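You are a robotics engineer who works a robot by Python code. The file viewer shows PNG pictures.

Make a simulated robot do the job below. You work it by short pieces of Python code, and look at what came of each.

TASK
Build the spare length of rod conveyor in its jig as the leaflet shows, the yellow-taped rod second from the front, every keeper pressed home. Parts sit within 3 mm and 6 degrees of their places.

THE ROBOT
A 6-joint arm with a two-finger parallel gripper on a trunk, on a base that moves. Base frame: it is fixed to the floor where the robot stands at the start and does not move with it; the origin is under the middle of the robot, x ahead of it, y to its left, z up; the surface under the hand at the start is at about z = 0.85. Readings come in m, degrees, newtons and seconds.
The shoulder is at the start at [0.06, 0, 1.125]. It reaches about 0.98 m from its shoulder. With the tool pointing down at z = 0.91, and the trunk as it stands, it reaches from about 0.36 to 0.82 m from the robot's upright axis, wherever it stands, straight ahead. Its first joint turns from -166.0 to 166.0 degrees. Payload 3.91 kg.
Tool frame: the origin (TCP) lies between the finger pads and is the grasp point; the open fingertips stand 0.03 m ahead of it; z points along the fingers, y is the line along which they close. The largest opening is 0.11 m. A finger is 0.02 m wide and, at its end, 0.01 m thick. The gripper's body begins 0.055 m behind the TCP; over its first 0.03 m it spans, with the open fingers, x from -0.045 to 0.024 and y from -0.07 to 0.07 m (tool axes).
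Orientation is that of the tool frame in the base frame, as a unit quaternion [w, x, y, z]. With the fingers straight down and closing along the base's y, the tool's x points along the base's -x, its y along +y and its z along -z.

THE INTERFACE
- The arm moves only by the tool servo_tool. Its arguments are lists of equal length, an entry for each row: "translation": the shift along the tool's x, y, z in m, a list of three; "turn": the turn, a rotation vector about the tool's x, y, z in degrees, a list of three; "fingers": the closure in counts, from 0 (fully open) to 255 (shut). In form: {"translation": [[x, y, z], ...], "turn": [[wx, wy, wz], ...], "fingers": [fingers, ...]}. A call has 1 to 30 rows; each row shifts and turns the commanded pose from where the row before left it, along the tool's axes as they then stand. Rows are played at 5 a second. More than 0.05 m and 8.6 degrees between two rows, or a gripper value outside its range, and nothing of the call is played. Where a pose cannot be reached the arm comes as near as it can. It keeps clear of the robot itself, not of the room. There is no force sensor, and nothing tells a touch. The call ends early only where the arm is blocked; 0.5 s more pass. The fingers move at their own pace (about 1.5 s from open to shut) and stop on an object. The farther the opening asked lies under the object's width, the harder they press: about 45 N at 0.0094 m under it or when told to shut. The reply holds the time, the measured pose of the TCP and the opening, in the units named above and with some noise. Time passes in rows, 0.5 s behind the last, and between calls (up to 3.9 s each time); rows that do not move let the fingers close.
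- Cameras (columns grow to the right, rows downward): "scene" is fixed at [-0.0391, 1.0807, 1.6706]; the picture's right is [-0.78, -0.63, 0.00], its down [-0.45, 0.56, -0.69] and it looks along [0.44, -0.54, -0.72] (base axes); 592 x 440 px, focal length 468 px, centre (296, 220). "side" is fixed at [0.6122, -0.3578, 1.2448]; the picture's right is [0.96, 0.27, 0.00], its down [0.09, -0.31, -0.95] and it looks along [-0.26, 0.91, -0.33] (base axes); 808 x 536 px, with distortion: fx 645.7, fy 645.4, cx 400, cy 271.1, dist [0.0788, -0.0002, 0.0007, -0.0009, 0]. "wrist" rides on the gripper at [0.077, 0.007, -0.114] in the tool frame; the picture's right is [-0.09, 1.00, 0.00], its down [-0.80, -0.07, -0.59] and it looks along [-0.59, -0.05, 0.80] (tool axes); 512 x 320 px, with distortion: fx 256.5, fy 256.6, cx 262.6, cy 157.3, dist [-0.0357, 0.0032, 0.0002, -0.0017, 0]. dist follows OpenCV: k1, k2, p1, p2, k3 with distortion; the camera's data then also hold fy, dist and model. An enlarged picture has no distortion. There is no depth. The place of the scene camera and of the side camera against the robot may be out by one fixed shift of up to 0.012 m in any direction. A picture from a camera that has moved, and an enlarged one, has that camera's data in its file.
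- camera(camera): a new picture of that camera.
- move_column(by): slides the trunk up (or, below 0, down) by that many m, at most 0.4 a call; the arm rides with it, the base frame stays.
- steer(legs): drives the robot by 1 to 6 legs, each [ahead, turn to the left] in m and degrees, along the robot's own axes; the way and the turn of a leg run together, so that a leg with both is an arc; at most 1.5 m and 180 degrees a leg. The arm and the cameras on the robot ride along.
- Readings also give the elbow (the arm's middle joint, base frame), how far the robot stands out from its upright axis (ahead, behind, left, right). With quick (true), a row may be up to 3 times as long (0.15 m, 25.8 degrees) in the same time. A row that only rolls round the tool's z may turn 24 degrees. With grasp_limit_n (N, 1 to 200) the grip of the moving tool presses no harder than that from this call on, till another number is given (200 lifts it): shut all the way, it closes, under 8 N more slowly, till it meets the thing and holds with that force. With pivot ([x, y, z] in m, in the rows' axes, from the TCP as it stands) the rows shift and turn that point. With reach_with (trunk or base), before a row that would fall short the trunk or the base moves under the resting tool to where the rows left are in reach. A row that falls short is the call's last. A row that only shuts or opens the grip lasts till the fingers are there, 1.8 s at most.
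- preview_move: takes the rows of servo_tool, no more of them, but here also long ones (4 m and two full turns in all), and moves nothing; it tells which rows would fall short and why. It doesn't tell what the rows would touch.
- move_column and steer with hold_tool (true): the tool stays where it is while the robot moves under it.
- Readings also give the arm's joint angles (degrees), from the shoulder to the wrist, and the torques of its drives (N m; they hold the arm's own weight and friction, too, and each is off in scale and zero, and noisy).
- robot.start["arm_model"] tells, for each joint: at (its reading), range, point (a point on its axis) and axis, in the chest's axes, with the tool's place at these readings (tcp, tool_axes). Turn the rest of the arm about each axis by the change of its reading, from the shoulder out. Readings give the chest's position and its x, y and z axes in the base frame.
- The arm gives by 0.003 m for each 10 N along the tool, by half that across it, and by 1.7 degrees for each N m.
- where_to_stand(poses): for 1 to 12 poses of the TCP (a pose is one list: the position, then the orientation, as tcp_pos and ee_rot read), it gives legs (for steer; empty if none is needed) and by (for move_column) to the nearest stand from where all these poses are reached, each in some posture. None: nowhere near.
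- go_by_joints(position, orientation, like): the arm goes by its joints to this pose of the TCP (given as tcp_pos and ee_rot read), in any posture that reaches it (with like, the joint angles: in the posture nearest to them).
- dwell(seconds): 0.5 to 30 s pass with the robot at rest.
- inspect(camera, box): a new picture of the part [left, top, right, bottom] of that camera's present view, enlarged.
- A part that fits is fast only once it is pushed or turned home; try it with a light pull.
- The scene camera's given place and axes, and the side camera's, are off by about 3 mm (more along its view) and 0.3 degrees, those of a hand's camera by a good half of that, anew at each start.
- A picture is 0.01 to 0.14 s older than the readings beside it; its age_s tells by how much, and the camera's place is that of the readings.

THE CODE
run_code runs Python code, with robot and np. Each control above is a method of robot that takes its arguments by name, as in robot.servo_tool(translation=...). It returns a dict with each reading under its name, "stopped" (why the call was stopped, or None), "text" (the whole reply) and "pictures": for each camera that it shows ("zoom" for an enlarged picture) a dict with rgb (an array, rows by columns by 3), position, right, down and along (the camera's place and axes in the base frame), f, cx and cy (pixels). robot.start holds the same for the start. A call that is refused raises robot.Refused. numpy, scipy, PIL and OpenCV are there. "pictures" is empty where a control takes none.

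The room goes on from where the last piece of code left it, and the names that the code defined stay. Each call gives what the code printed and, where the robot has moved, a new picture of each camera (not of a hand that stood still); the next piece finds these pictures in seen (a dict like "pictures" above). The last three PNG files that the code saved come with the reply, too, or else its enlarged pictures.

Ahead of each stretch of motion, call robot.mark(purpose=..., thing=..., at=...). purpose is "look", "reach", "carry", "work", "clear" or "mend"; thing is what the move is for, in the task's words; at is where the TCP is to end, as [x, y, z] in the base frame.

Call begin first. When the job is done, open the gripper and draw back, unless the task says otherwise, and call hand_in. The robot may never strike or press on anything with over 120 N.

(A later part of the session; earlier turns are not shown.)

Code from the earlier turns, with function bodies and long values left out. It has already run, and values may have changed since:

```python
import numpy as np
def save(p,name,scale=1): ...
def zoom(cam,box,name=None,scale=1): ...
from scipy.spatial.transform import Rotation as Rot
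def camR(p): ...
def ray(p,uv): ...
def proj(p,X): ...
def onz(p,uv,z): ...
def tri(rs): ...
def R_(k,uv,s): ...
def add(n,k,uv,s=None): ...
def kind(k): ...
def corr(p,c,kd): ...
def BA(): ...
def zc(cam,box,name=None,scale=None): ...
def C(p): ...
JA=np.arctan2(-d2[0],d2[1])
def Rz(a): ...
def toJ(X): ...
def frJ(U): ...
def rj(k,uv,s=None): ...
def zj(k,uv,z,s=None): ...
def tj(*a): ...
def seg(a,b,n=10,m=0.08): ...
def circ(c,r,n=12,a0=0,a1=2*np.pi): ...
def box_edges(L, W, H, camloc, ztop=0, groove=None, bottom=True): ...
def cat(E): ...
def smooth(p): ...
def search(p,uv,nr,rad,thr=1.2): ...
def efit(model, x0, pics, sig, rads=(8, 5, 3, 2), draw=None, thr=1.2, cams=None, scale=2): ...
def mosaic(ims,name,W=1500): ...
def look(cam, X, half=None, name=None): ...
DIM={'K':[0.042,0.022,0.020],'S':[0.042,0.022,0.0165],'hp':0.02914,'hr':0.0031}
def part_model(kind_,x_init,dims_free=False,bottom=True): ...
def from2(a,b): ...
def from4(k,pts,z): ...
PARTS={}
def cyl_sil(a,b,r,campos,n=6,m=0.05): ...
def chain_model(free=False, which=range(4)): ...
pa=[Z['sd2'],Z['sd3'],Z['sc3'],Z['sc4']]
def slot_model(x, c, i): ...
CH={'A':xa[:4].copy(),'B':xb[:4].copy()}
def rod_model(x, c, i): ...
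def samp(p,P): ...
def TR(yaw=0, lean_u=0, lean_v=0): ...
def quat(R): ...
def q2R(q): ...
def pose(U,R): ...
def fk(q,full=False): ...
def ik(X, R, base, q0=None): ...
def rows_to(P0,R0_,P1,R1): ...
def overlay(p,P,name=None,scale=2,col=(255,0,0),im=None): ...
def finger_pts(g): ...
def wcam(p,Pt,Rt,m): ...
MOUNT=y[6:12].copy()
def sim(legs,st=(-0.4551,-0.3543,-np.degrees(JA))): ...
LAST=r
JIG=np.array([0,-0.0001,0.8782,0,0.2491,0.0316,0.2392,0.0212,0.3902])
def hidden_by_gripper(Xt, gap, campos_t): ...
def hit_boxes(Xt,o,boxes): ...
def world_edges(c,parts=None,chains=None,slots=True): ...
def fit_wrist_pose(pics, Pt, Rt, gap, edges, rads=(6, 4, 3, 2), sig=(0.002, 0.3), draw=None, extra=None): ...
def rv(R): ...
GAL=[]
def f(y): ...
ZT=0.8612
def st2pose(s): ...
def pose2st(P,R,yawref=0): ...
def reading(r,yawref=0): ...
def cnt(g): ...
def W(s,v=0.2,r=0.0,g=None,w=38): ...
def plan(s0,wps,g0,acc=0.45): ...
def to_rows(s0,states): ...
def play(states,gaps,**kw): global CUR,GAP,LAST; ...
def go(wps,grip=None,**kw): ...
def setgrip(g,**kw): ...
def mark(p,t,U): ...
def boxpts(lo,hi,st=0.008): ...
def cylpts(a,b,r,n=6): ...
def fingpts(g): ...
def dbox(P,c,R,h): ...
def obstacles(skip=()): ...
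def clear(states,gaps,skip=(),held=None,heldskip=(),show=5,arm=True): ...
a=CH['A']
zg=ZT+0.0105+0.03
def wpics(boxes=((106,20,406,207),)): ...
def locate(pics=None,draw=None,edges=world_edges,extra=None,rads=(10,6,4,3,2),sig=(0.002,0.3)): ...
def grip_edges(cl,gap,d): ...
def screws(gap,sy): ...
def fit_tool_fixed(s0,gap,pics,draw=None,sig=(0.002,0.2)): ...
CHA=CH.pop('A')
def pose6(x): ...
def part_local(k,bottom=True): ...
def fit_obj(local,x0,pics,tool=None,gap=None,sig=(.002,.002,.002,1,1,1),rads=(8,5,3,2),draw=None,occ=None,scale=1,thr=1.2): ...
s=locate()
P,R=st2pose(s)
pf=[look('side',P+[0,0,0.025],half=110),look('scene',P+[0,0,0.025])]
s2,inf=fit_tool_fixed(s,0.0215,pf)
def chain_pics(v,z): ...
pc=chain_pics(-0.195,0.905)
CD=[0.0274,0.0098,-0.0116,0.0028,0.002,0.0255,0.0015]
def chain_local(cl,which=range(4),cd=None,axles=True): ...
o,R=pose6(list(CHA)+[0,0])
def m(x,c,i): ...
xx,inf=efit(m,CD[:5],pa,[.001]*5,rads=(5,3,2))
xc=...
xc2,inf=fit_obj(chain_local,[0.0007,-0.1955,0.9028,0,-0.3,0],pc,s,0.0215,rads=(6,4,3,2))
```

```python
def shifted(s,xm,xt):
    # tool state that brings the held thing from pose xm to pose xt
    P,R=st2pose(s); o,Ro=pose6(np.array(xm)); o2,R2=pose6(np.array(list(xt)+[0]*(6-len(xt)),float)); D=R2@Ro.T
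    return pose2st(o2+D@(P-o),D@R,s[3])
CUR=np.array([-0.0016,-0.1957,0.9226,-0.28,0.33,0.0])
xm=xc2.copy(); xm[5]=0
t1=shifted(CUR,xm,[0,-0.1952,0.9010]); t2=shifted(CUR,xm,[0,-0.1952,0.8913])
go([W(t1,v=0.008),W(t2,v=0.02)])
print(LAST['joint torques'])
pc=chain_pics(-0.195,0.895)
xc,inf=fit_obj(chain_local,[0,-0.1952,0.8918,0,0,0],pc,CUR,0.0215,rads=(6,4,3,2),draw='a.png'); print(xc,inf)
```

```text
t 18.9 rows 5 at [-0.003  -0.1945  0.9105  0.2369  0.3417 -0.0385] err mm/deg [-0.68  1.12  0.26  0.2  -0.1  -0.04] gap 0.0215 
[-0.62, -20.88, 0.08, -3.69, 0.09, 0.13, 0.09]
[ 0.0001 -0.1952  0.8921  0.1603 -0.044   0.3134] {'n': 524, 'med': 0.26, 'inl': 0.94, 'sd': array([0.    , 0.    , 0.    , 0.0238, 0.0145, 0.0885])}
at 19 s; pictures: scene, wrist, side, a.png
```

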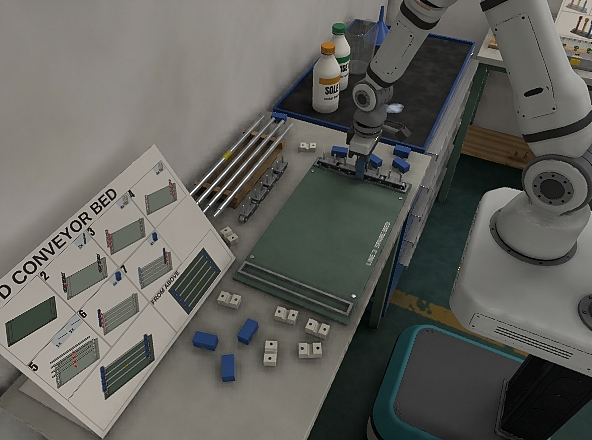

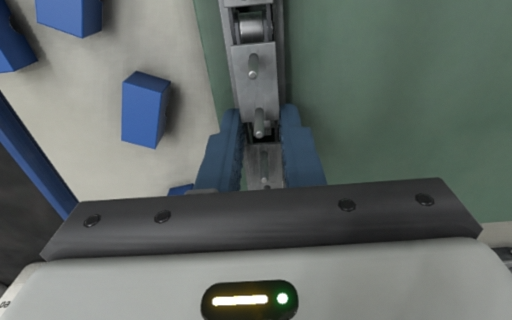

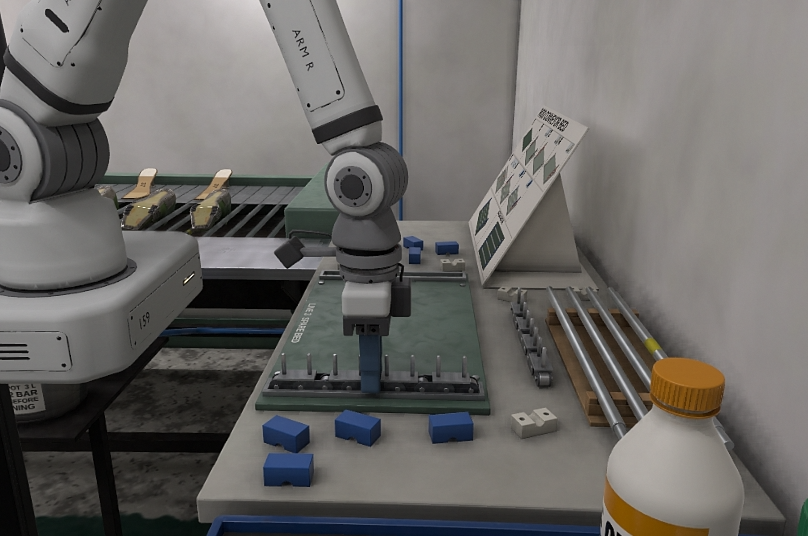

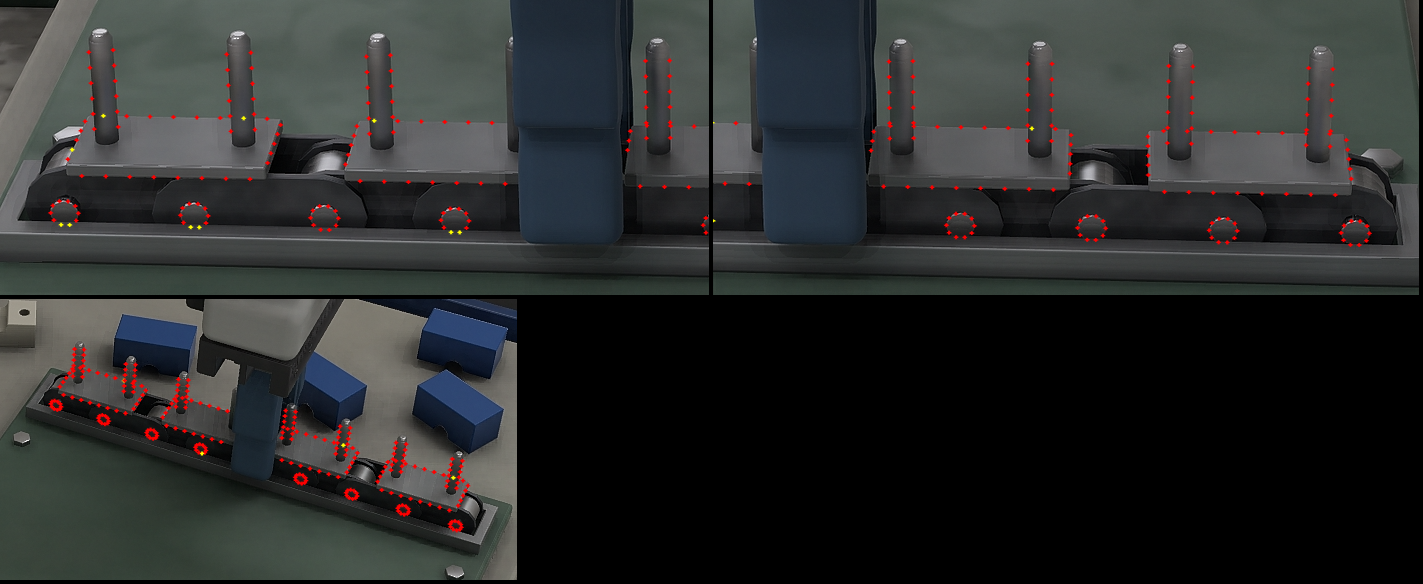

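```python
CH['R']=np.array([0.0001,-0.1952,0.892,0.16])
b=CH['B']; c0=CUR.copy()
wB=[W([c0[0],c0[1],0.975,0],v=0.12,r=0.025),W([b[0],b[1],0.985,b[3]],v=0.22,r=0.025),W([b[0],b[1],zg+0.04,b[3]],v=0.08)]
st,gs=plan(CUR,wB,0.033); clear(st,gs)
mark('clear','chain',[c0[0],c0[1],0.975])
setgrip(0.033)
mark('reach','chain',[b[0],b[1],zg])
go(wB)
s=locate(draw='a.png')
pc=chain_pics(-0.195,0.895)
xc,inf=fit_obj(chain_local,[0,-0.1952,0.8918,0,0,0],pc,rads=(6,4,3,2)); print(xc,inf)
```

```text
rows 18 clearance mm: fing-chainR 5.0@0, fing-slot-1 12.9@0, fing-pinsR 13.5@1, fing-pinsB 14.7@17, fing-jig 19.9@0
   joints min [ -3.  25.   0.  89.  -0.  23. -17.] max [ 17.  46.   0. 126.   0.  49.  92.]
t 19.6 rows 1 at [-0.0027 -0.1945  0.9102  0.2369  0.3417 -0.0385] err mm/deg [-0.37  1.15 -0.04  0.2  -0.1  -0.04] gap 0.0333 
t 23.6 rows 18 at [  0.1968  -0.0414   0.9406 -88.9591  -0.2162   0.2672] err mm/deg [-0.57  2.81 -1.1   0.31 -0.22  0.27] gap 0.0333 
seen [  0.1965  -0.0419   0.9409 -88.8404  -0.001    0.4672] vs cmd [-0.84  2.27 -0.81  0.43 -0.    0.47] G [-1.55 -2.68  1.89] dR [ 0.24 -0.16  0.12] 195 0.24 0.94
[ 0.0003 -0.1952  0.892   0.1597 -0.0735  0.2139] {'n': 611, 'med': 0.2, 'inl': 0.94, 'sd': array([0.    , 0.    , 0.    , 0.0227, 0.0138, 0.0843])}
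at 24 s; pictures: scene, wrist, side, a.png
```

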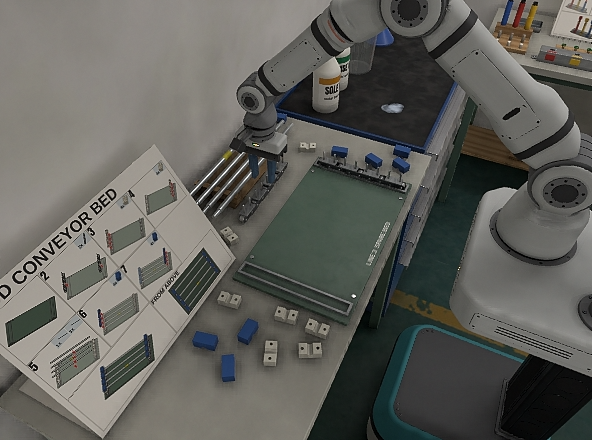

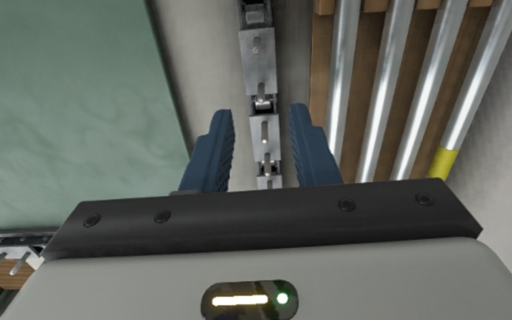

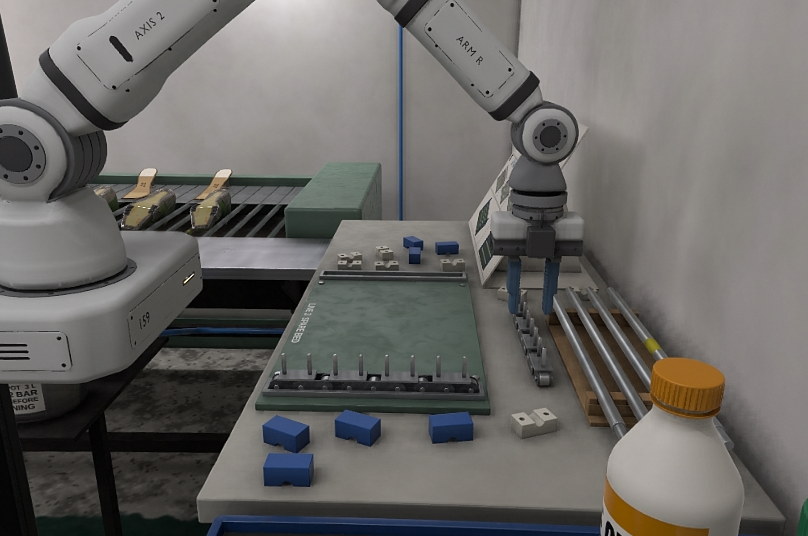

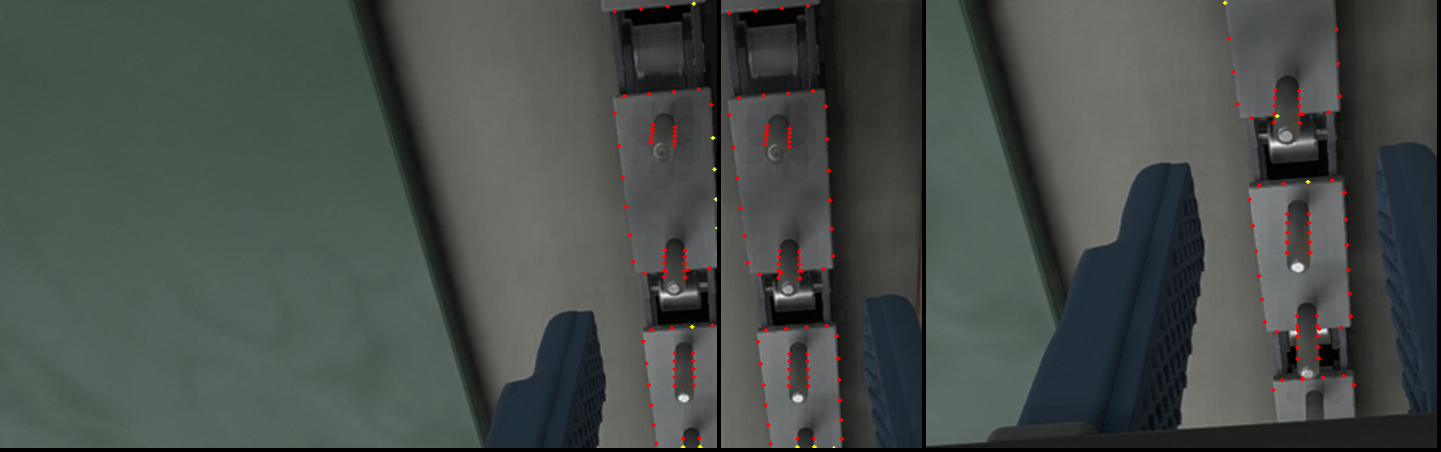

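```python
print(LAST['joint angles'],LAST['chest position'],LAST['trunk travel left (down, up)'])
LAST=robot.dwell(seconds=0.8); print(reading(LAST,CUR[3]),LAST['joint angles'],LAST['chest position'],LAST['clock'])
s=locate()
```

```text
[-2.7, 45.5, 0.0, 89.3, 0.2, 45.3, 91.7] [-0.0692, 0.2742, 1.1252] [-0.55, 0.06]
[  0.1968  -0.0414   0.9408 -88.8691  -0.0553   0.2503] [-2.7, 45.5, 0.0, 89.4, 0.2, 45.3, 91.7] [-0.0692, 0.2742, 1.1251] 24.4
seen [  0.1965  -0.0419   0.9412 -88.8337  -0.0115   0.4678] vs cmd [-0.89  2.28 -0.48  0.43 -0.01  0.47] G [-1.59 -2.69  2.02] dR [0.22 0.01 0.04] 194 0.26 0.97
at 24 s; pictures: scene, wrist, side, 163_zoom.png, 164_zoom.png, 165_zoom.png
```

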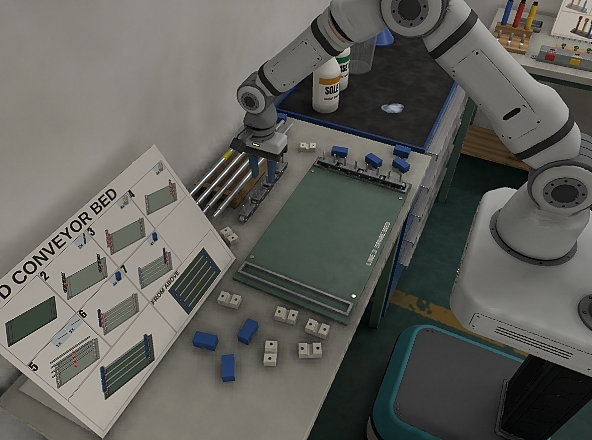

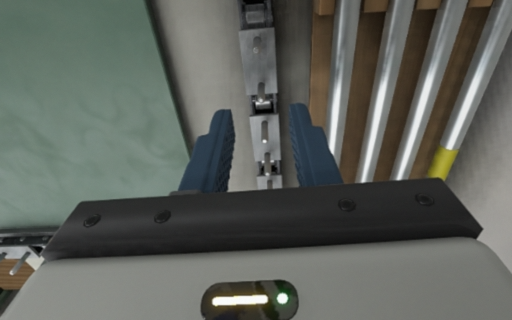

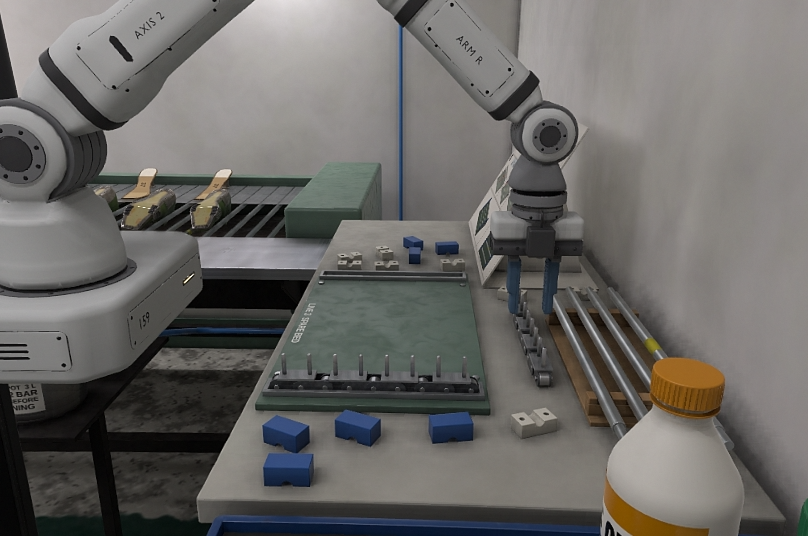

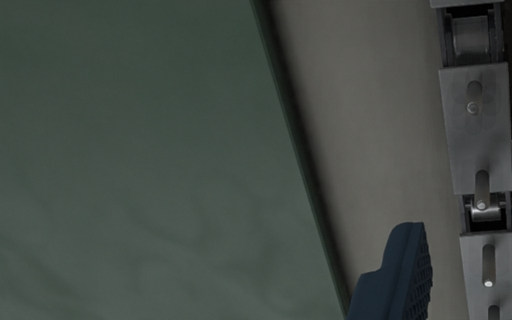

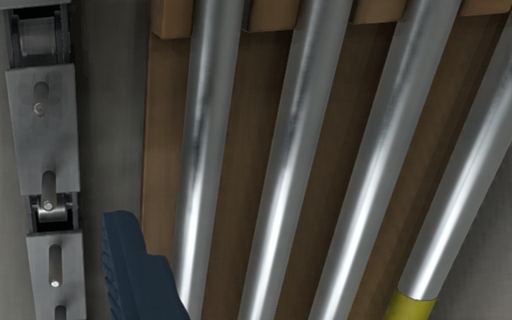

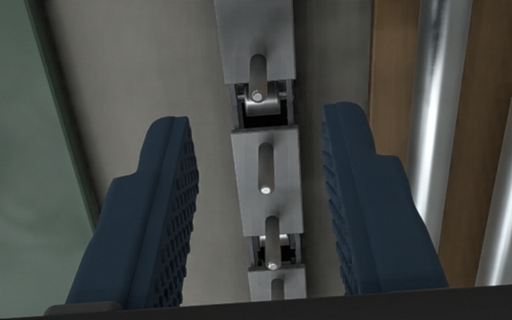

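```python
s[5]=0.35; CUR=s.copy()
CHB=CH['B']
held=boxpts((-.1185,-.011,-0.0056),(.1185,.011,0.0405))
wC=[W([b[0],b[1],zg+0.06,b[3]],v=0.1,r=0.02),W([0.06,0.09,zg+0.065,-25],v=0.2,r=0.08),W([0,0.195,zg+0.06,0],v=0.2,r=0.015),W([0,0.195,zg+0.022,0],v=0.07)]
s0=np.array([b[0],b[1],zg,b[3],0,0]); st,gs=plan(s0,wC,0.0215); clear(st,gs,skip=('chainB','pinsB'),held=held,show=8)
go([W([b[0],b[1],zg+0.02,b[3]],v=0.08,r=0.008),W([b[0],b[1],zg,b[3]],v=0.06)],grip=0.0)
CH.pop('B')
```

```text
rows 19 clearance mm: held-slot1 5.0@18, held-table 10.7@0, held-jig 12.0@18, fing-slot1 15.5@18, fing-rack 20.0@0, fing-table 21.2@0, held-rack 21.7@0, fing-jig 22.5@18
   joints min [-33.  31.   0.  89.  -0.  31.  34.] max [ -3.  48.   0. 114.   0.  46.  92.]
t 26.2 rows 5 at [  0.1969  -0.0453   0.902  -89.4423  -0.0354  -0.3222] err mm/deg [-0.46 -1.12  0.3  -0.17 -0.04 -0.32] gap 0.0219
at 26 s; pictures: scene, wrist, side
```

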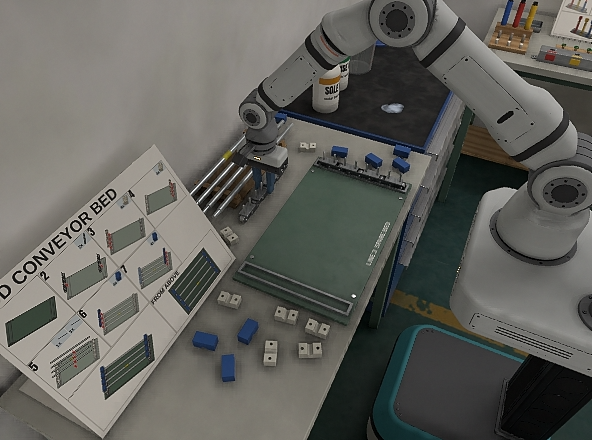

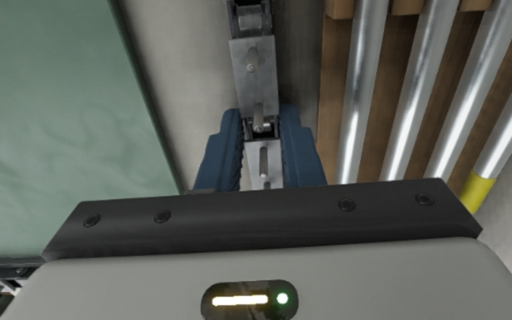

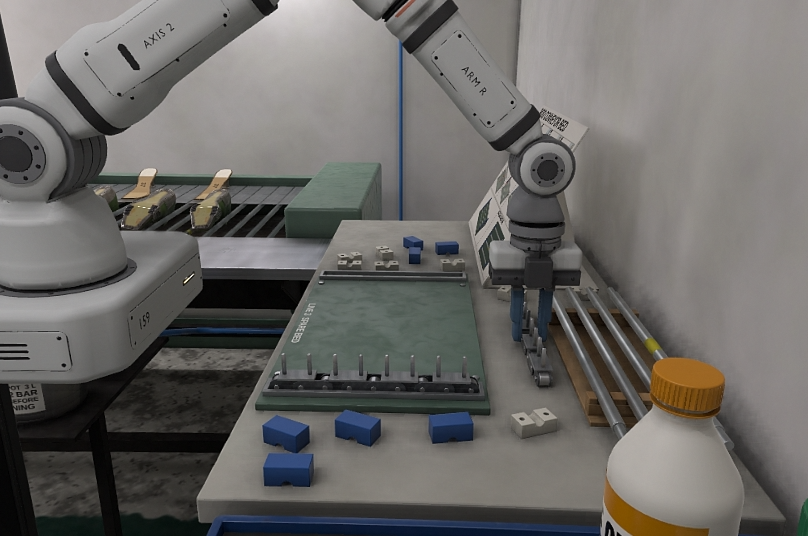

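```python
mark('carry','chain',[0,0.195,zg+0.010])
go(wC)
s=locate(draw='b.png')
def chain_pics(v,z): return [look('side',frJ([0,v,z]),half=85),look('scene',frJ([-0.05,v,z])),look('scene',frJ([0.05,v,z]))] if v>0 else [look('side',frJ([-0.06,v,z]),half=75),look('side',frJ([0.06,v,z]),half=75),look('scene',frJ([0,v,z]),half=60)]
pc=chain_pics(0.195,0.905)
xc,inf=fit_obj(chain_local,[s[0]+0.001,s[1],s[2]-0.0195,s[3],0,0],pc,s,0.0215,rads=(6,4,3,2),draw='a.png'); print(xc,inf)
```

```text
t 30.5 rows 19 at [ 0.0013  0.1957  0.9233 -0.2327 -0.2807 -0.4286] err mm/deg [ 1.27  0.65 -0.4  -0.23 -0.28 -0.43] gap 0.0219 
seen [ 0.0006  0.1955  0.9251 -0.1677 -0.1402 -0.3644] vs cmd [ 0.62  0.47  1.41 -0.17 -0.14 -0.36] G [-1.99 -2.42  3.41] dR [ 0.09 -0.12  0.06] 203 0.25 0.86
[ 0.0005  0.1955  0.9048 -0.1627 -0.6885  0.2237] {'n': 538, 'med': 0.25, 'inl': 0.93, 'sd': array([0.    , 0.    , 0.    , 0.0178, 0.0155, 0.1145])}
at 30 s; pictures: scene, wrist, side, b.png, a.png
```

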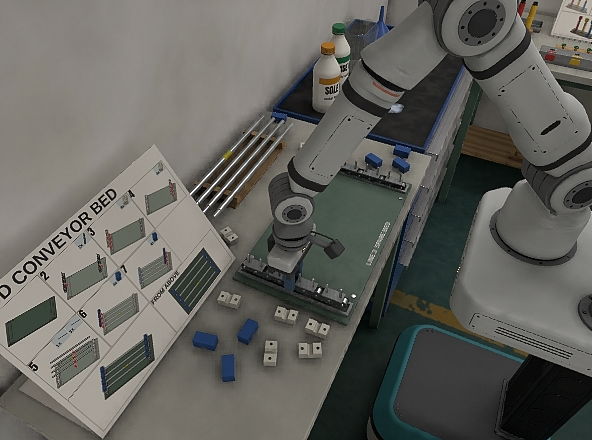

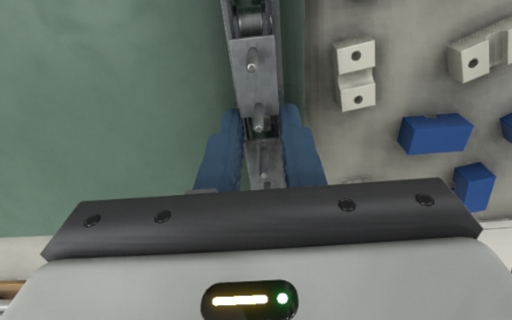

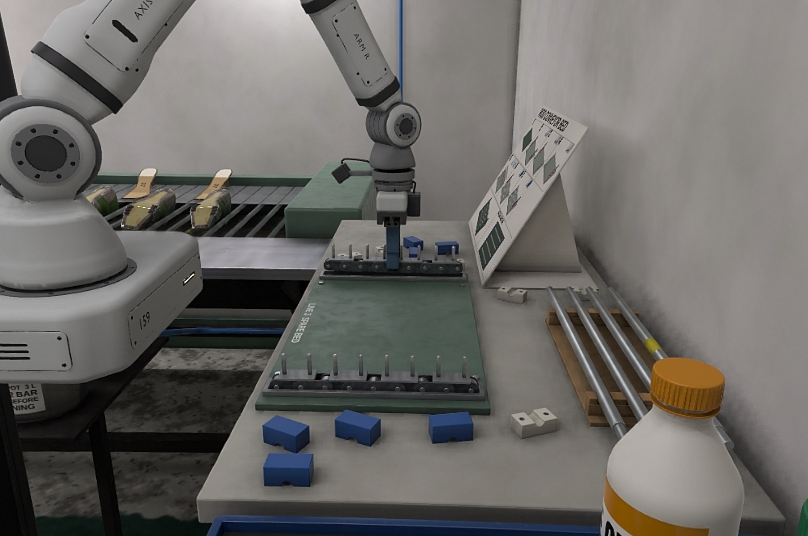

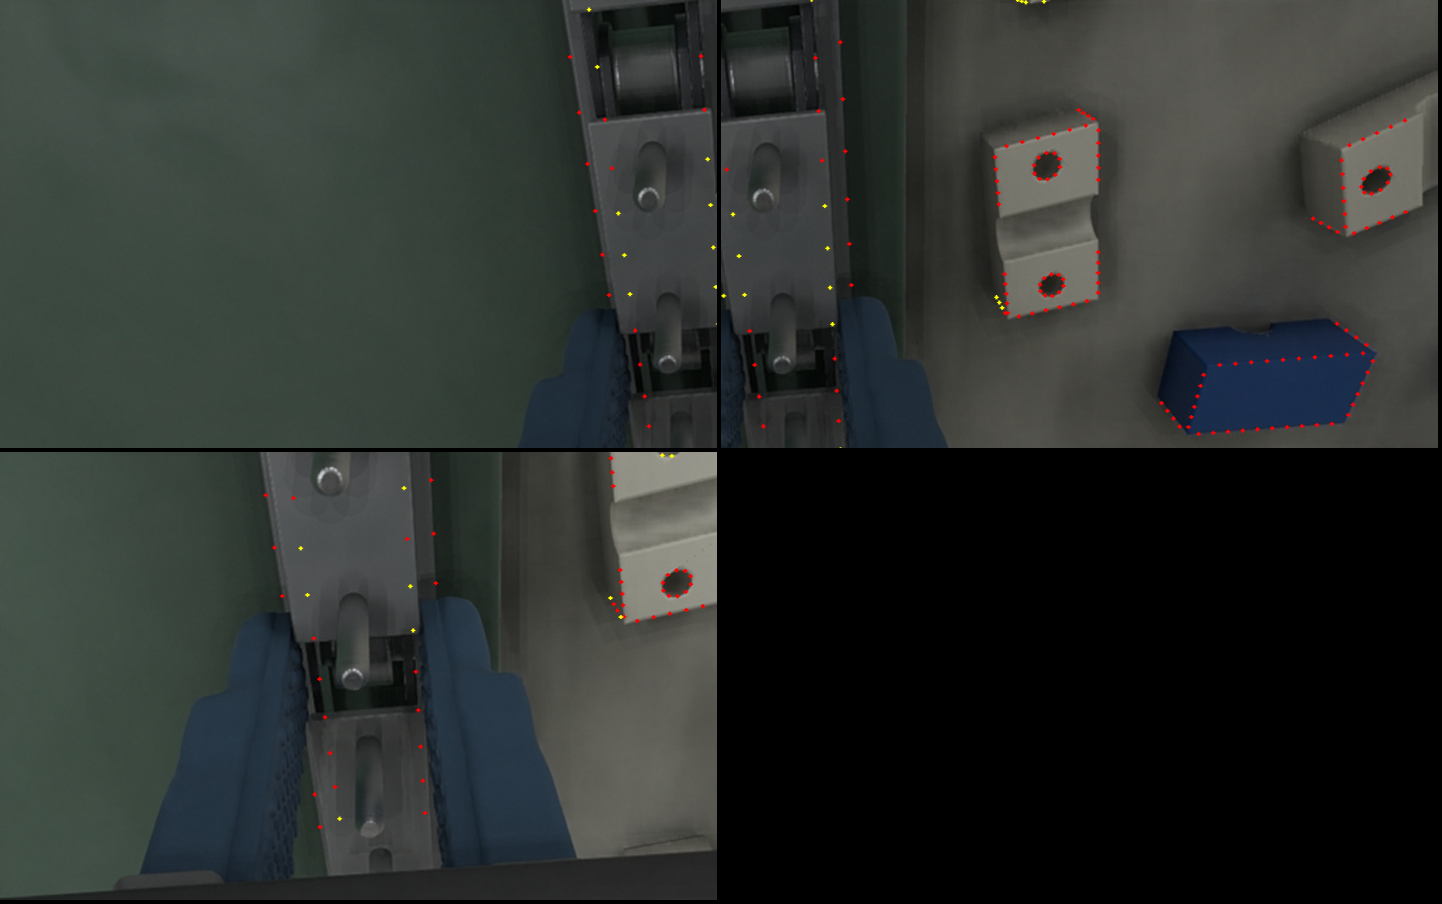

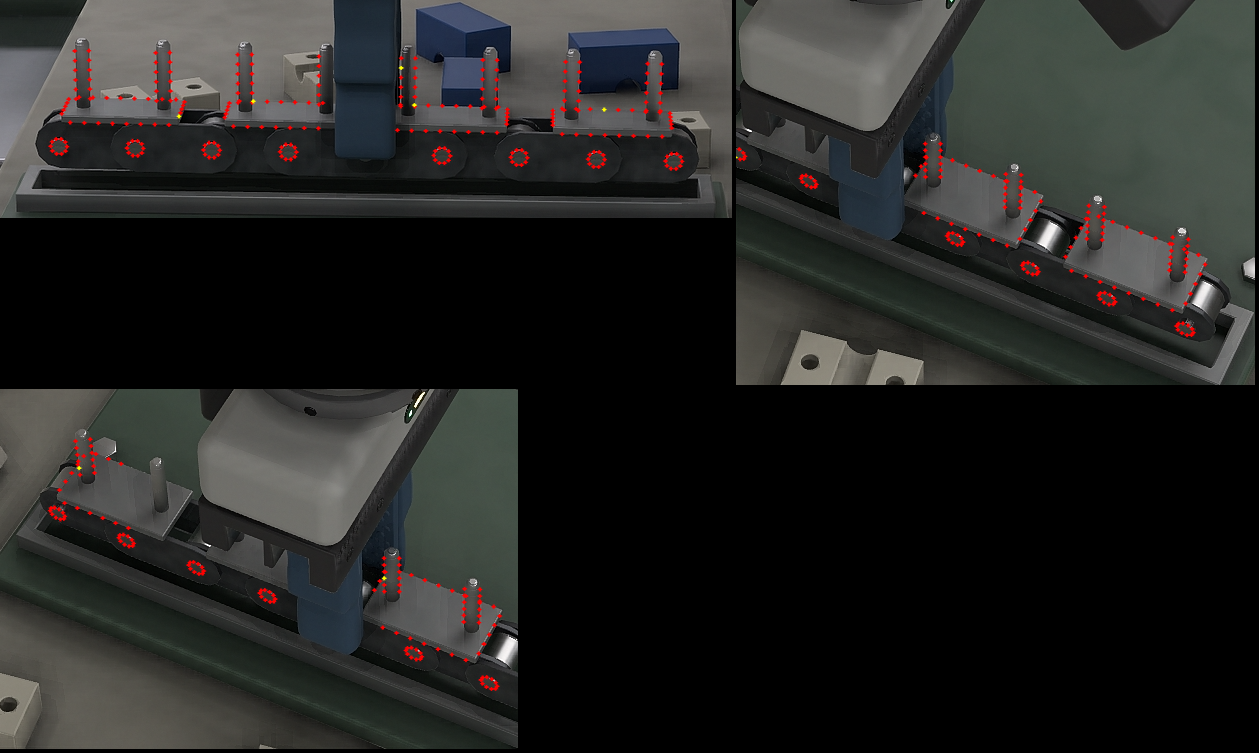

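```python
CUR=np.array([0.0007,0.1955,0.9245,-0.18,-0.2,-0.35])
xm=xc.copy(); xm[5]=0
t1=shifted(CUR,xm,[0,0.1951,0.9015]); t2=shifted(CUR,xm,[0,0.1951,0.8915])
go([W(t1,v=0.008),W(t2,v=0.02)])
pc=chain_pics(0.195,0.895)
xc,inf=fit_obj(chain_local,[0,0.1951,0.892,0,0,0],pc,CUR,0.0215,rads=(6,4,3,2),draw='a.png'); print(xc,inf)
```

```text
t 31.7 rows 5 at [ 0.0021  0.1953  0.9109 -0.2312  0.3281 -0.1536] err mm/deg [ 2.09  0.11 -0.28 -0.21 -0.16  0.19] gap 0.0219 
[ 0.0004  0.1952  0.8922 -0.1512 -0.0981  0.2927] {'n': 534, 'med': 0.22, 'inl': 0.91, 'sd': array([0.    , 0.    , 0.    , 0.0177, 0.016 , 0.1152])}
at 32 s; pictures: scene, wrist, side, a.png
```

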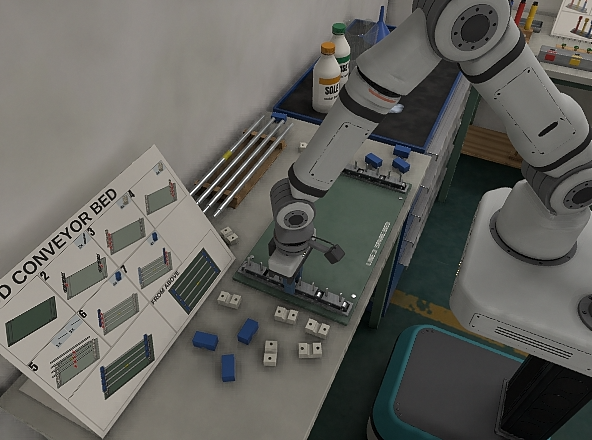

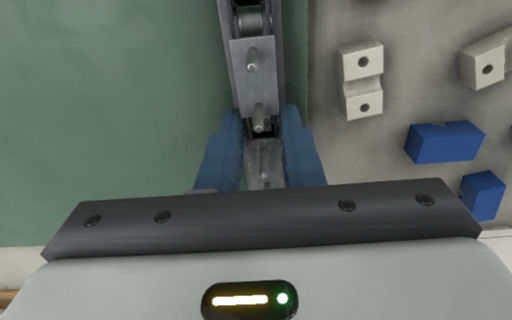

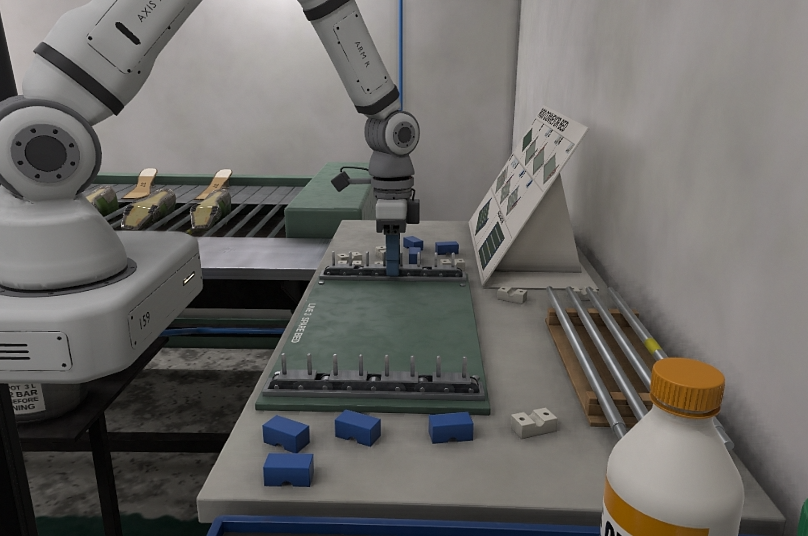

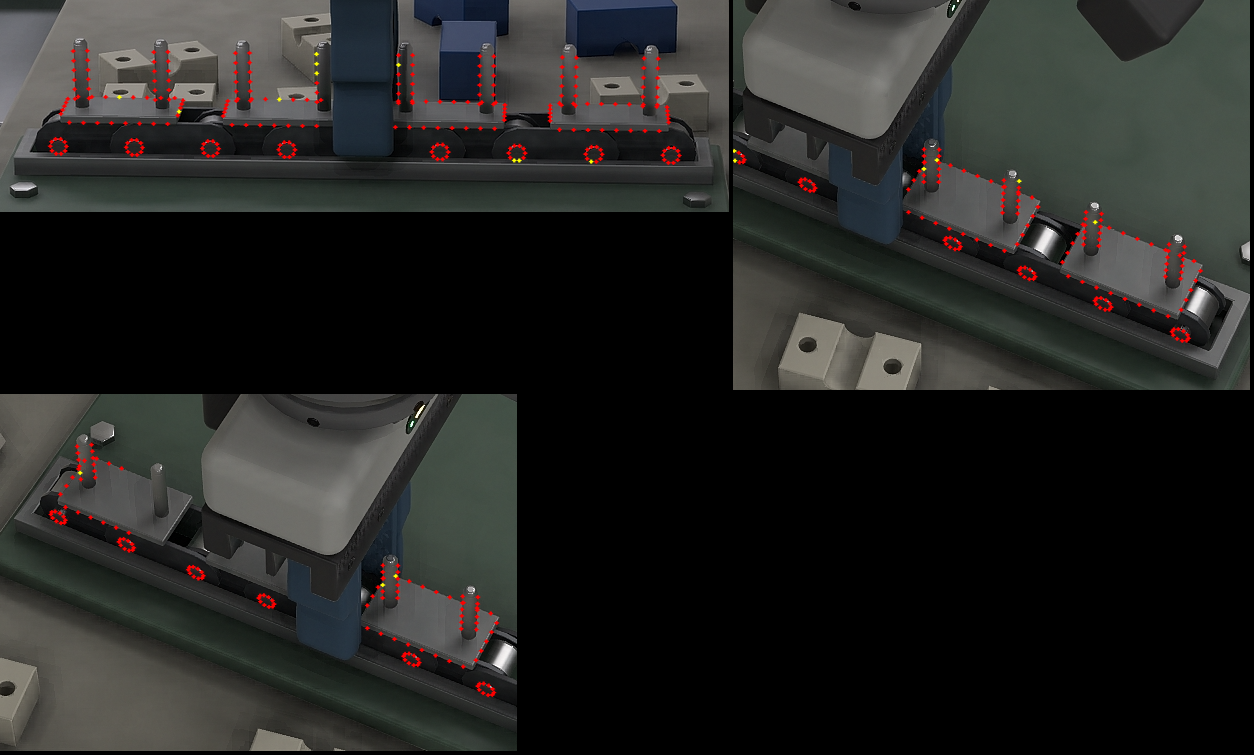

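```python
CH['L']=np.array([0.0004,0.1952,0.892,-0.15]); PLACED={}
ZP=0.892; ZPIN=ZP+0.0255
def seat(side,k):
    c=CH[side]; a=np.radians(c[3]); d=(k-1.5)*0.0583; return np.array([c[0]+d*np.cos(a),c[1]+d*np.sin(a),c[2],c[3]])
def world_edges(c,parts=None,chains=None,slots=True):
    E=[slot_model(JIG,c,0)]; cp=np.array(c['position']); occ=[]
    for n in PARTS:
        if n in('S8','K5'): continue
        o,R=pose6(list(PARTS[n])+[0,0]); P,T=part_local(n[0],bottom=False)((cp-o)@R); E.append((P@R.T+o,T@R.T))
    for n in CH:
        o,R=pose6(list(CH[n])+[0,0]); P,T=chain_local((cp-o)@R,axles=False); E.append((P@R.T+o,T@R.T))
    P,T=cat(E); h=occluded(P,cp); return P[~h],T[~h]
def occluded(P,cp,skip=()):
    h=np.zeros(len(P),bool); U=toJ(P); cu=toJ(cp)
    for n,p in PARTS.items():
        if n in skip: continue
        R=Rz(np.radians(p[3])); d=np.array(DIM[n[0]]); h|=hit_boxes((U-p[:3])@R,(cu-p[:3])@R,[((-d[0]/2+3e-4,-d[1]/2+3e-4,-d[2]),(d[0]/2-3e-4,d[1]/2-3e-4,-3e-4))])
    for n,p in CH.items():
        R=Rz(np.radians(p[3])); bx=[((-.117,-.009,-.02),(.117,.009,-.004))]+[(((k-1.5)*.0583-.0205,-.0105,-.002),((k-1.5)*.0583+.0205,.0105,-3e-4)) for k in range(4)]
        h|=hit_boxes((U-p[:3])@R,(cu-p[:3])@R,bx)
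    for p in RODS_ON:
        h|=hit_boxes(U-p[:3],cu-p[:3],[((-.0075,-.185,-.006),(.0075,.185,.006))])
    return h
RODS_ON=[]
def held_occ(x,k):
    o,R=pose6(x); d=np.array(DIM[k])
    return lambda P,c: hit_boxes((P-o)@R,(np.array(c['position'])-o)@R,[((-d[0]/2-.001,-d[1]/2-.001,-d[2]-.001),(d[0]/2+.001,d[1]/2+.001,.001))])
def obj_from_tool(s,H):
    P,R=st2pose(s); o=P+R@H[0]; Ro=R@H[1]; e=Rot.from_matrix(Rz(-JA)@Ro).as_euler('YXZ',degrees=True); return np.array([*toJ(o),e[2],-e[0],e[1]])
def in_hand(s,x):
    P,R=st2pose(s); o,Ro=pose6(np.array(list(x)+[0]*(6-len(x)),float)); return (R.T@(o-P),R.T@Ro)
def tool_for(x,H,yawref=0):
    o,Ro=pose6(np.array(list(x)+[0]*(6-len(x)),float)); R=Ro@H[1].T; return pose2st(o-R@H[0],R,yawref)
def measure(k,H,draw='a.png',bottom=True,rads=(9,6,4,3,2)):
    global GAL
    GAL=[]; gap=LAST['finger_gap']; s0=reading(LAST,CUR[3]); x0=obj_from_tool(s0,H)
    wp=wpics(((20,0,276,160),(236,0,492,160),(190,30,340,124)))
    s=locate(wp,extra=held_occ(x0,k),sig=(0.001,0.2)); x0=obj_from_tool(s,H); X=frJ(x0[:3])-[0,0,0.012]
    pf=[look('side',X),look('scene',X)]; pw=wpics(((200,90,325,168),))
    loc=part_local(k,bottom); oc=lambda P,cp: occluded(P,cp)
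    xa,ia=fit_obj(loc,x0,pf+pw,s,gap,rads=rads,occ=oc,sig=(.002,.002,.002,.7,.7,.5))
    xf,i_f=fit_obj(loc,xa,pf,s,gap,rads=(3,2),occ=oc,sig=(.002,.002,.002,.3,.3,.3))
    xw,iw=fit_obj(loc,xa,pw,s,gap,rads=(3,2),occ=oc,sig=(.002,.002,.0002,.5,.2,.2))
    xa,ia=fit_obj(loc,xa,pf+pw,s,gap,rads=(3,2),occ=oc,sig=(.002,.002,.002,.5,.5,.5),draw=True,scale=1.5)
    for n,x,i in(('all',xa,ia),('fixed',xf,i_f),('wrist',xw,iw)): print(f'  {n:5s}',np.round(x*[1e3,1e3,1e3,1,1,1],2),i['n'],i['med'],i['inl'])
    if draw: mosaic(GAL,draw)
    return s,xa,xf,xw
ZS=ZT+0.0025+0.03
def fetch(n,dest,thing,yaw=None,zg=ZS,zfree=0.966,zdest=None,og=0.033,prev=None,run=True,via=(),via2=()):
    # let go, rise, go to part n, grip it, carry it to hover over dest
    global H
    p=PARTS[n].copy(); k=n[0]; yaw=p[3] if yaw is None else yaw; c=CUR.copy()
    gs_=np.array([p[0],p[1],zg,yaw,0,0]); H=in_hand(gs_,[p[0],p[1],p[2],yaw])
    hov=tool_for([dest[0],dest[1],ZPIN+0.003+DIM[k][2],dest[3]],H); zc_=max(zfree,hov[2]+0.012)
    w1=[W([c[0],c[1],zfree+0.006,c[3],c[4],c[5]],v=0.12,r=0.015),*via,W([p[0],p[1],zfree+0.004,yaw],v=0.22,r=0.025),W([p[0],p[1],zg+0.012,yaw],v=0.13,r=0.003),W(gs_,v=0.05)]
    w2=[W([p[0],p[1],zc_+0.004,yaw],v=0.13,r=0.02),*via2,W([hov[0],hov[1],zc_,hov[3]],v=0.22,r=0.008),W(hov,v=0.04)]
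    st,g=plan(c,w1,og); b1=clear(st,g,arm=True)
    d=np.array(DIM[k]); hp=boxpts((-d[0]/2,-d[1]/2,-d[2]),(d[0]/2,d[1]/2,0),0.005)@H[1].T+H[0]
    st,g=plan(gs_,w2,0.021); b2=clear(st,g,skip=(n,),held=hp,heldskip=('table',),arm=True)
    if min(b1[0][1][0],b2[0][1][0])<0.0018: print('TOO CLOSE'); return False
    if not run: return False
    if prev: mark('clear',prev,w1[0]['s']); setgrip(og)
    mark('reach',thing,gs_); go(w1,grip=0.0)
    if not 0.018<LAST['finger_gap']<0.0235: raise RuntimeError('bad grip')
    PARTS.pop(n); mark('carry',thing,hov-[0,0,0.025 if k=='S' else 0.0125,0,0,0]); go(w2); return True
D=seat('L',0)
if fetch('S1',D,'saddle',prev='chain'):
    s,xa,xf,xw=measure('S',H); print(D)
```

```text
rows 10 clearance mm: fing-table 2.5@9, fing-chainL 5.2@0, fing-S1 5.5@8, fing-S4 5.6@8, fing-jig 7.2@8
   joints min [-46.  29.   0. 113.  -1.  25.  35.] max [-34.  38.   0. 118.   0.  36.  43.]
rows 8 clearance mm: held-pinsL 2.9@7, fing-pinsL 9.5@7, fing-S4 11.1@0, fing-table 11.5@0, fing-jig 13.3@0
   joints min [-46.  25.   0. 118.  -0.  26.  41.] max [-40.  37.   0. 126.   0.  33.  43.]
t 32.7 rows 1 at [ 0.      0.1955  0.9114 -0.2295  0.3887 -0.6221] err mm/deg [ 0.    0.39  0.22 -0.21 -0.1  -0.27] gap 0.0329 
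t 35.8 rows 11 at [-0.082   0.2575  0.8917  2.5393 -0.1141  0.0105] err mm/deg [-0.2  -0.63 -2.   -0.12 -0.11  0.01] gap 0.0215 
t 37.7 rows 8 at [-0.0871  0.1964  0.9515 -0.1175  0.2144 -0.1401] err mm/deg [-0.01  0.94 -1.23  0.03  0.21 -0.14] gap 0.0215 
seen [-0.0878  0.1952  0.9523 -0.1226  0.0939 -0.0734] vs cmd [-0.71 -0.24 -0.39  0.03  0.09 -0.07] G [-1.81 -3.41  2.44] dR [ 0.04  0.13 -0.  ] 224 0.21 0.94
  all   [-87.2  195.22 937.99  -0.04   1.01  -0.26] 146 0.41 0.84
  fixed [-87.02 195.59 938.22  -0.19   0.38  -0.18] 92 0.25 0.86
  wrist [-87.25 195.21 938.01  -0.06   0.8   -0.16] 55 0.22 0.95
[-0.087   0.1954  0.892  -0.15  ]
at 38 s; pictures: scene, wrist, side, a.png
```

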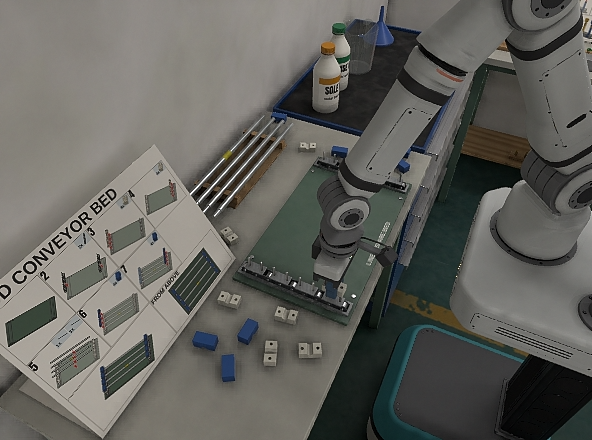

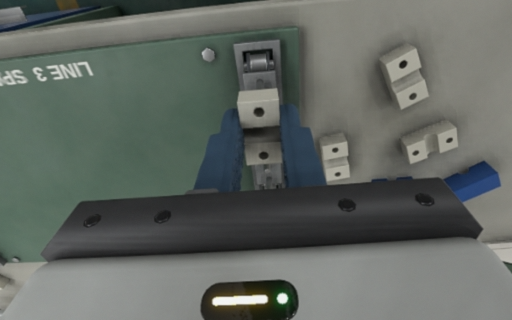

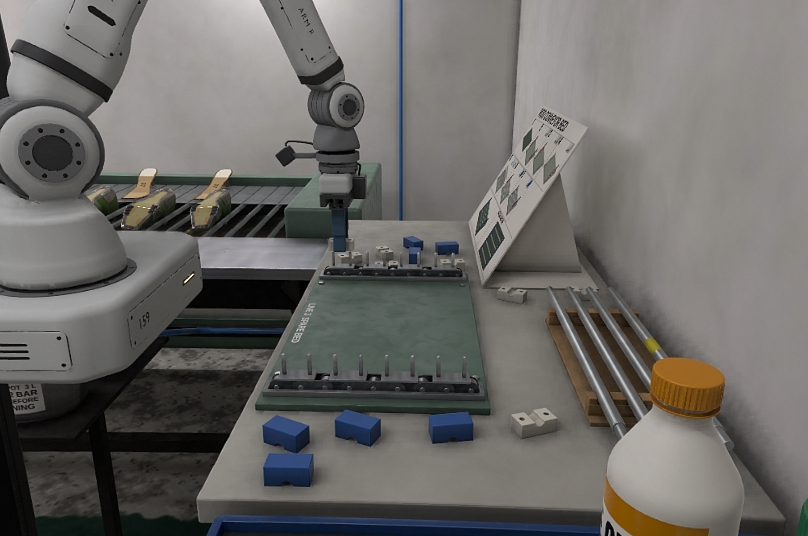

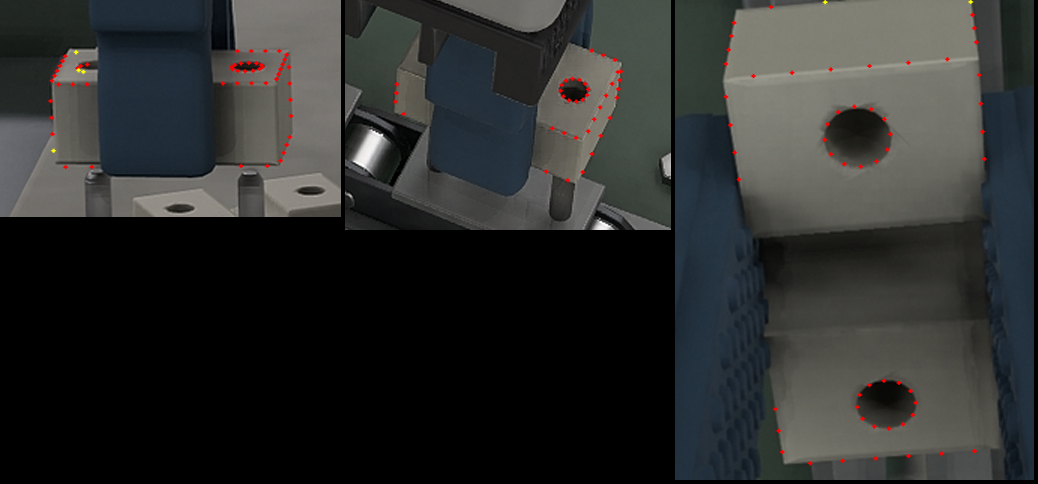

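```python
def fit_chain(side,tool=None,gap=None,extra=None,draw=None):
    c=CH[side]; pc=chain_pics(c[1],0.9)
    def oc(P,cp):
        h=occluded(P,cp)
        if extra is not None: h|=extra(P,{'position':cp})
        return h
    x,inf=fit_obj(chain_local,list(c)+[0,0],pc,tool,gap,rads=(4,3,2),occ=oc,sig=(.001,.001,.0003,.4,.1,.2),draw=draw)
    print('chain',side,np.round(x*[1e3,1e3,1e3,1,1,1],2),inf['n'],inf['med'],inf['inl']); return x
xl=fit_chain('L',s,0.0215,held_occ(xa,'S')); xr=fit_chain('R')
for h in(0.015,0.0155,0.016):
    DIM['S'][2]=h; print(h); measure('S',in_hand(s,xa),draw=None)
```

```text
chain L [  0.22 194.94 892.1   -0.22  -0.08   0.36] 675 0.24 0.92
chain R [   0.32 -195.22  892.      0.15   -0.07    0.25] 480 0.23 0.91
0.015
seen [-0.0878  0.1953  0.9523 -0.1294  0.1163 -0.1011] vs cmd [-0.72 -0.16 -0.41  0.02  0.12 -0.1 ] G [-1.84 -3.34  2.42] dR [ 0.02  0.1  -0.01] 236 0.24 0.93
  all   [-87.2  195.28 937.92  -0.07   0.89  -0.13] 145 0.48 0.74
  fixed [-87.05 195.51 938.21  -0.2    0.73  -0.1 ] 92 0.47 0.75
  wrist [-87.25 195.28 937.99  -0.08   0.79  -0.15] 56 0.2 0.93
0.0155
seen [-0.0878  0.1953  0.9523 -0.1302  0.1181 -0.1002] vs cmd [-0.72 -0.16 -0.41  0.02  0.12 -0.1 ] G [-1.84 -3.34  2.42] dR [ 0.02  0.1  -0.01] 235 0.24 0.94
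  all   [-87.19 195.29 937.93  -0.09   0.88  -0.36] 145 0.45 0.77
  fixed [-87.05 195.58 938.21  -0.17   0.63  -0.33] 93 0.43 0.77
  wrist [-87.26 195.29 938.01  -0.09   0.75  -0.28] 55 0.21 0.95
0.016
seen [-0.0878  0.1953  0.9523 -0.1286  0.1163 -0.1003] vs cmd [-0.73 -0.17 -0.4   0.02  0.12 -0.1 ] G [-1.84 -3.34  2.44] dR [ 0.02  0.1  -0.01] 234 0.24 0.93
  all   [-87.22 195.29 938.01  -0.03   1.18  -0.31] 144 0.42 0.81
  fixed [-87.02 195.63 938.26  -0.24   0.46  -0.34] 92 0.3 0.87
  wrist [-87.24 195.28 937.97  -0.07   0.92  -0.27] 55 0.24 0.93
at 38 s; pictures: 213_zoom.png, 214_zoom.png, 215_zoom.png
```

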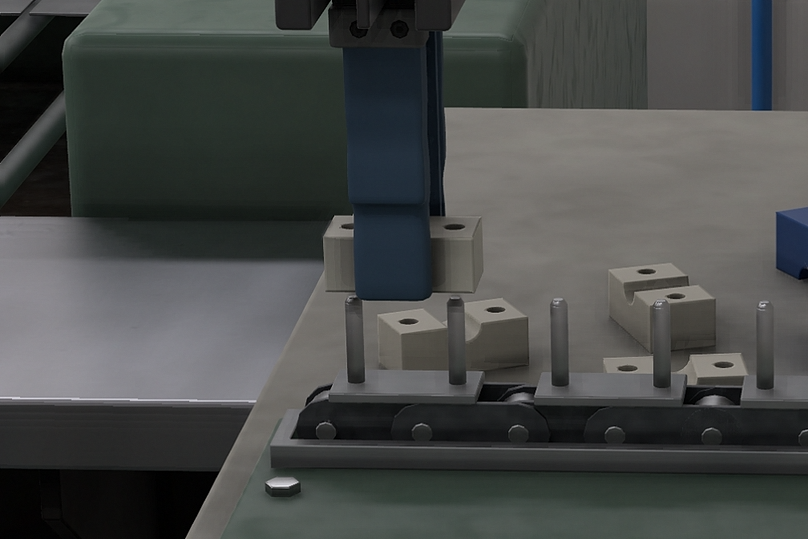

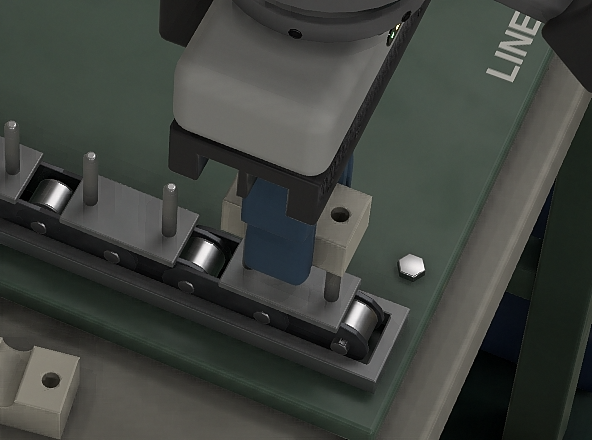

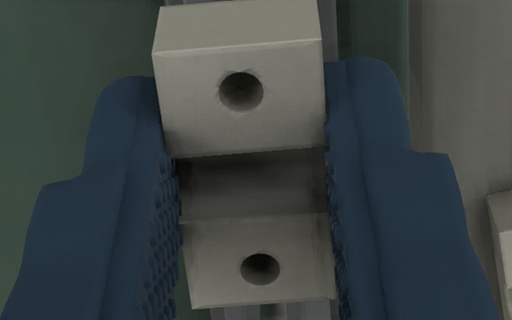

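```python
CH['L']=np.array([0.0003,0.1950,0.892,-0.2]); CH['R']=np.array([0.0003,-0.1952,0.892,0.15])
def quick(k,x0,draw=None,rads=(9,6,4,3,2),bottom=True):
    X=frJ(x0[:3])-[0,0,0.008]; pf=[look('side',X),look('scene',X)]
    x,i=fit_obj(part_local(k,bottom),x0,pf,reading(LAST,CUR[3]),LAST['finger_gap'],rads=rads,occ=lambda P,cp: occluded(P,cp),sig=(.001,.001,.002,.5,.5,.3),draw=draw,scale=1.5)
    print('  now',np.round(x*[1e3,1e3,1e3,1,1,1],2),i['n'],i['med'],i['inl']); return x
xm=(xa+xf)/2; xm[4]=0.5; xm[5]=0
CUR=s.copy(); H=in_hand(CUR,xm); D=seat('L',0)
t1=tool_for([D[0],D[1],ZPIN-0.004+0.016,D[3]],H); t2=tool_for([D[0],D[1],ZP-0.0006+0.016,D[3]],H)
z0=LAST['tcp_pos'][2]; dz=t1[2]-CUR[2]
go([W(t1,v=0.015)]); print('moved',LAST['tcp_pos'][2]-z0,'asked',dz,LAST['joint torques'])
x1=quick('S',obj_from_tool(t1,H),'a.png')
if x1[2]-obj_from_tool(t1,H)[2]<0.0015:
    go([W(t2,v=0.04)]); print(LAST['joint torques'])
    x2=quick('S',[D[0],D[1],ZP+0.016,D[3],0,0],'b.png')
```

```text
t 38.8 rows 3 at [-0.0886  0.1951  0.9423 -0.2307 -0.5556  0.1802] err mm/deg [-0.92 -0.   -1.45 -0.03 -0.15  0.25] gap 0.0215 
moved -0.009199999999999986 asked -0.008597986880237052 [-0.27, -18.14, 0.06, -3.49, 0.06, 0.15, 0.04]
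  now [-87.7  194.07 929.45  -0.14  -0.31  -0.02] 86 0.22 0.83
t 39.8 rows 4 at [-0.0856  0.1947  0.923  -0.3452 -0.4551  0.0536] err mm/deg [ 2.07 -0.39  1.35 -0.14 -0.05  0.13] gap 0.0215 
[-0.58, -16.0, -0.03, -3.22, -0.07, -0.54, 0.09]
  now [-86.25 194.11 908.68  -0.25  -0.34   0.1 ] 94 0.32 0.71
at 40 s; pictures: scene, wrist, side, a.png, b.png
```

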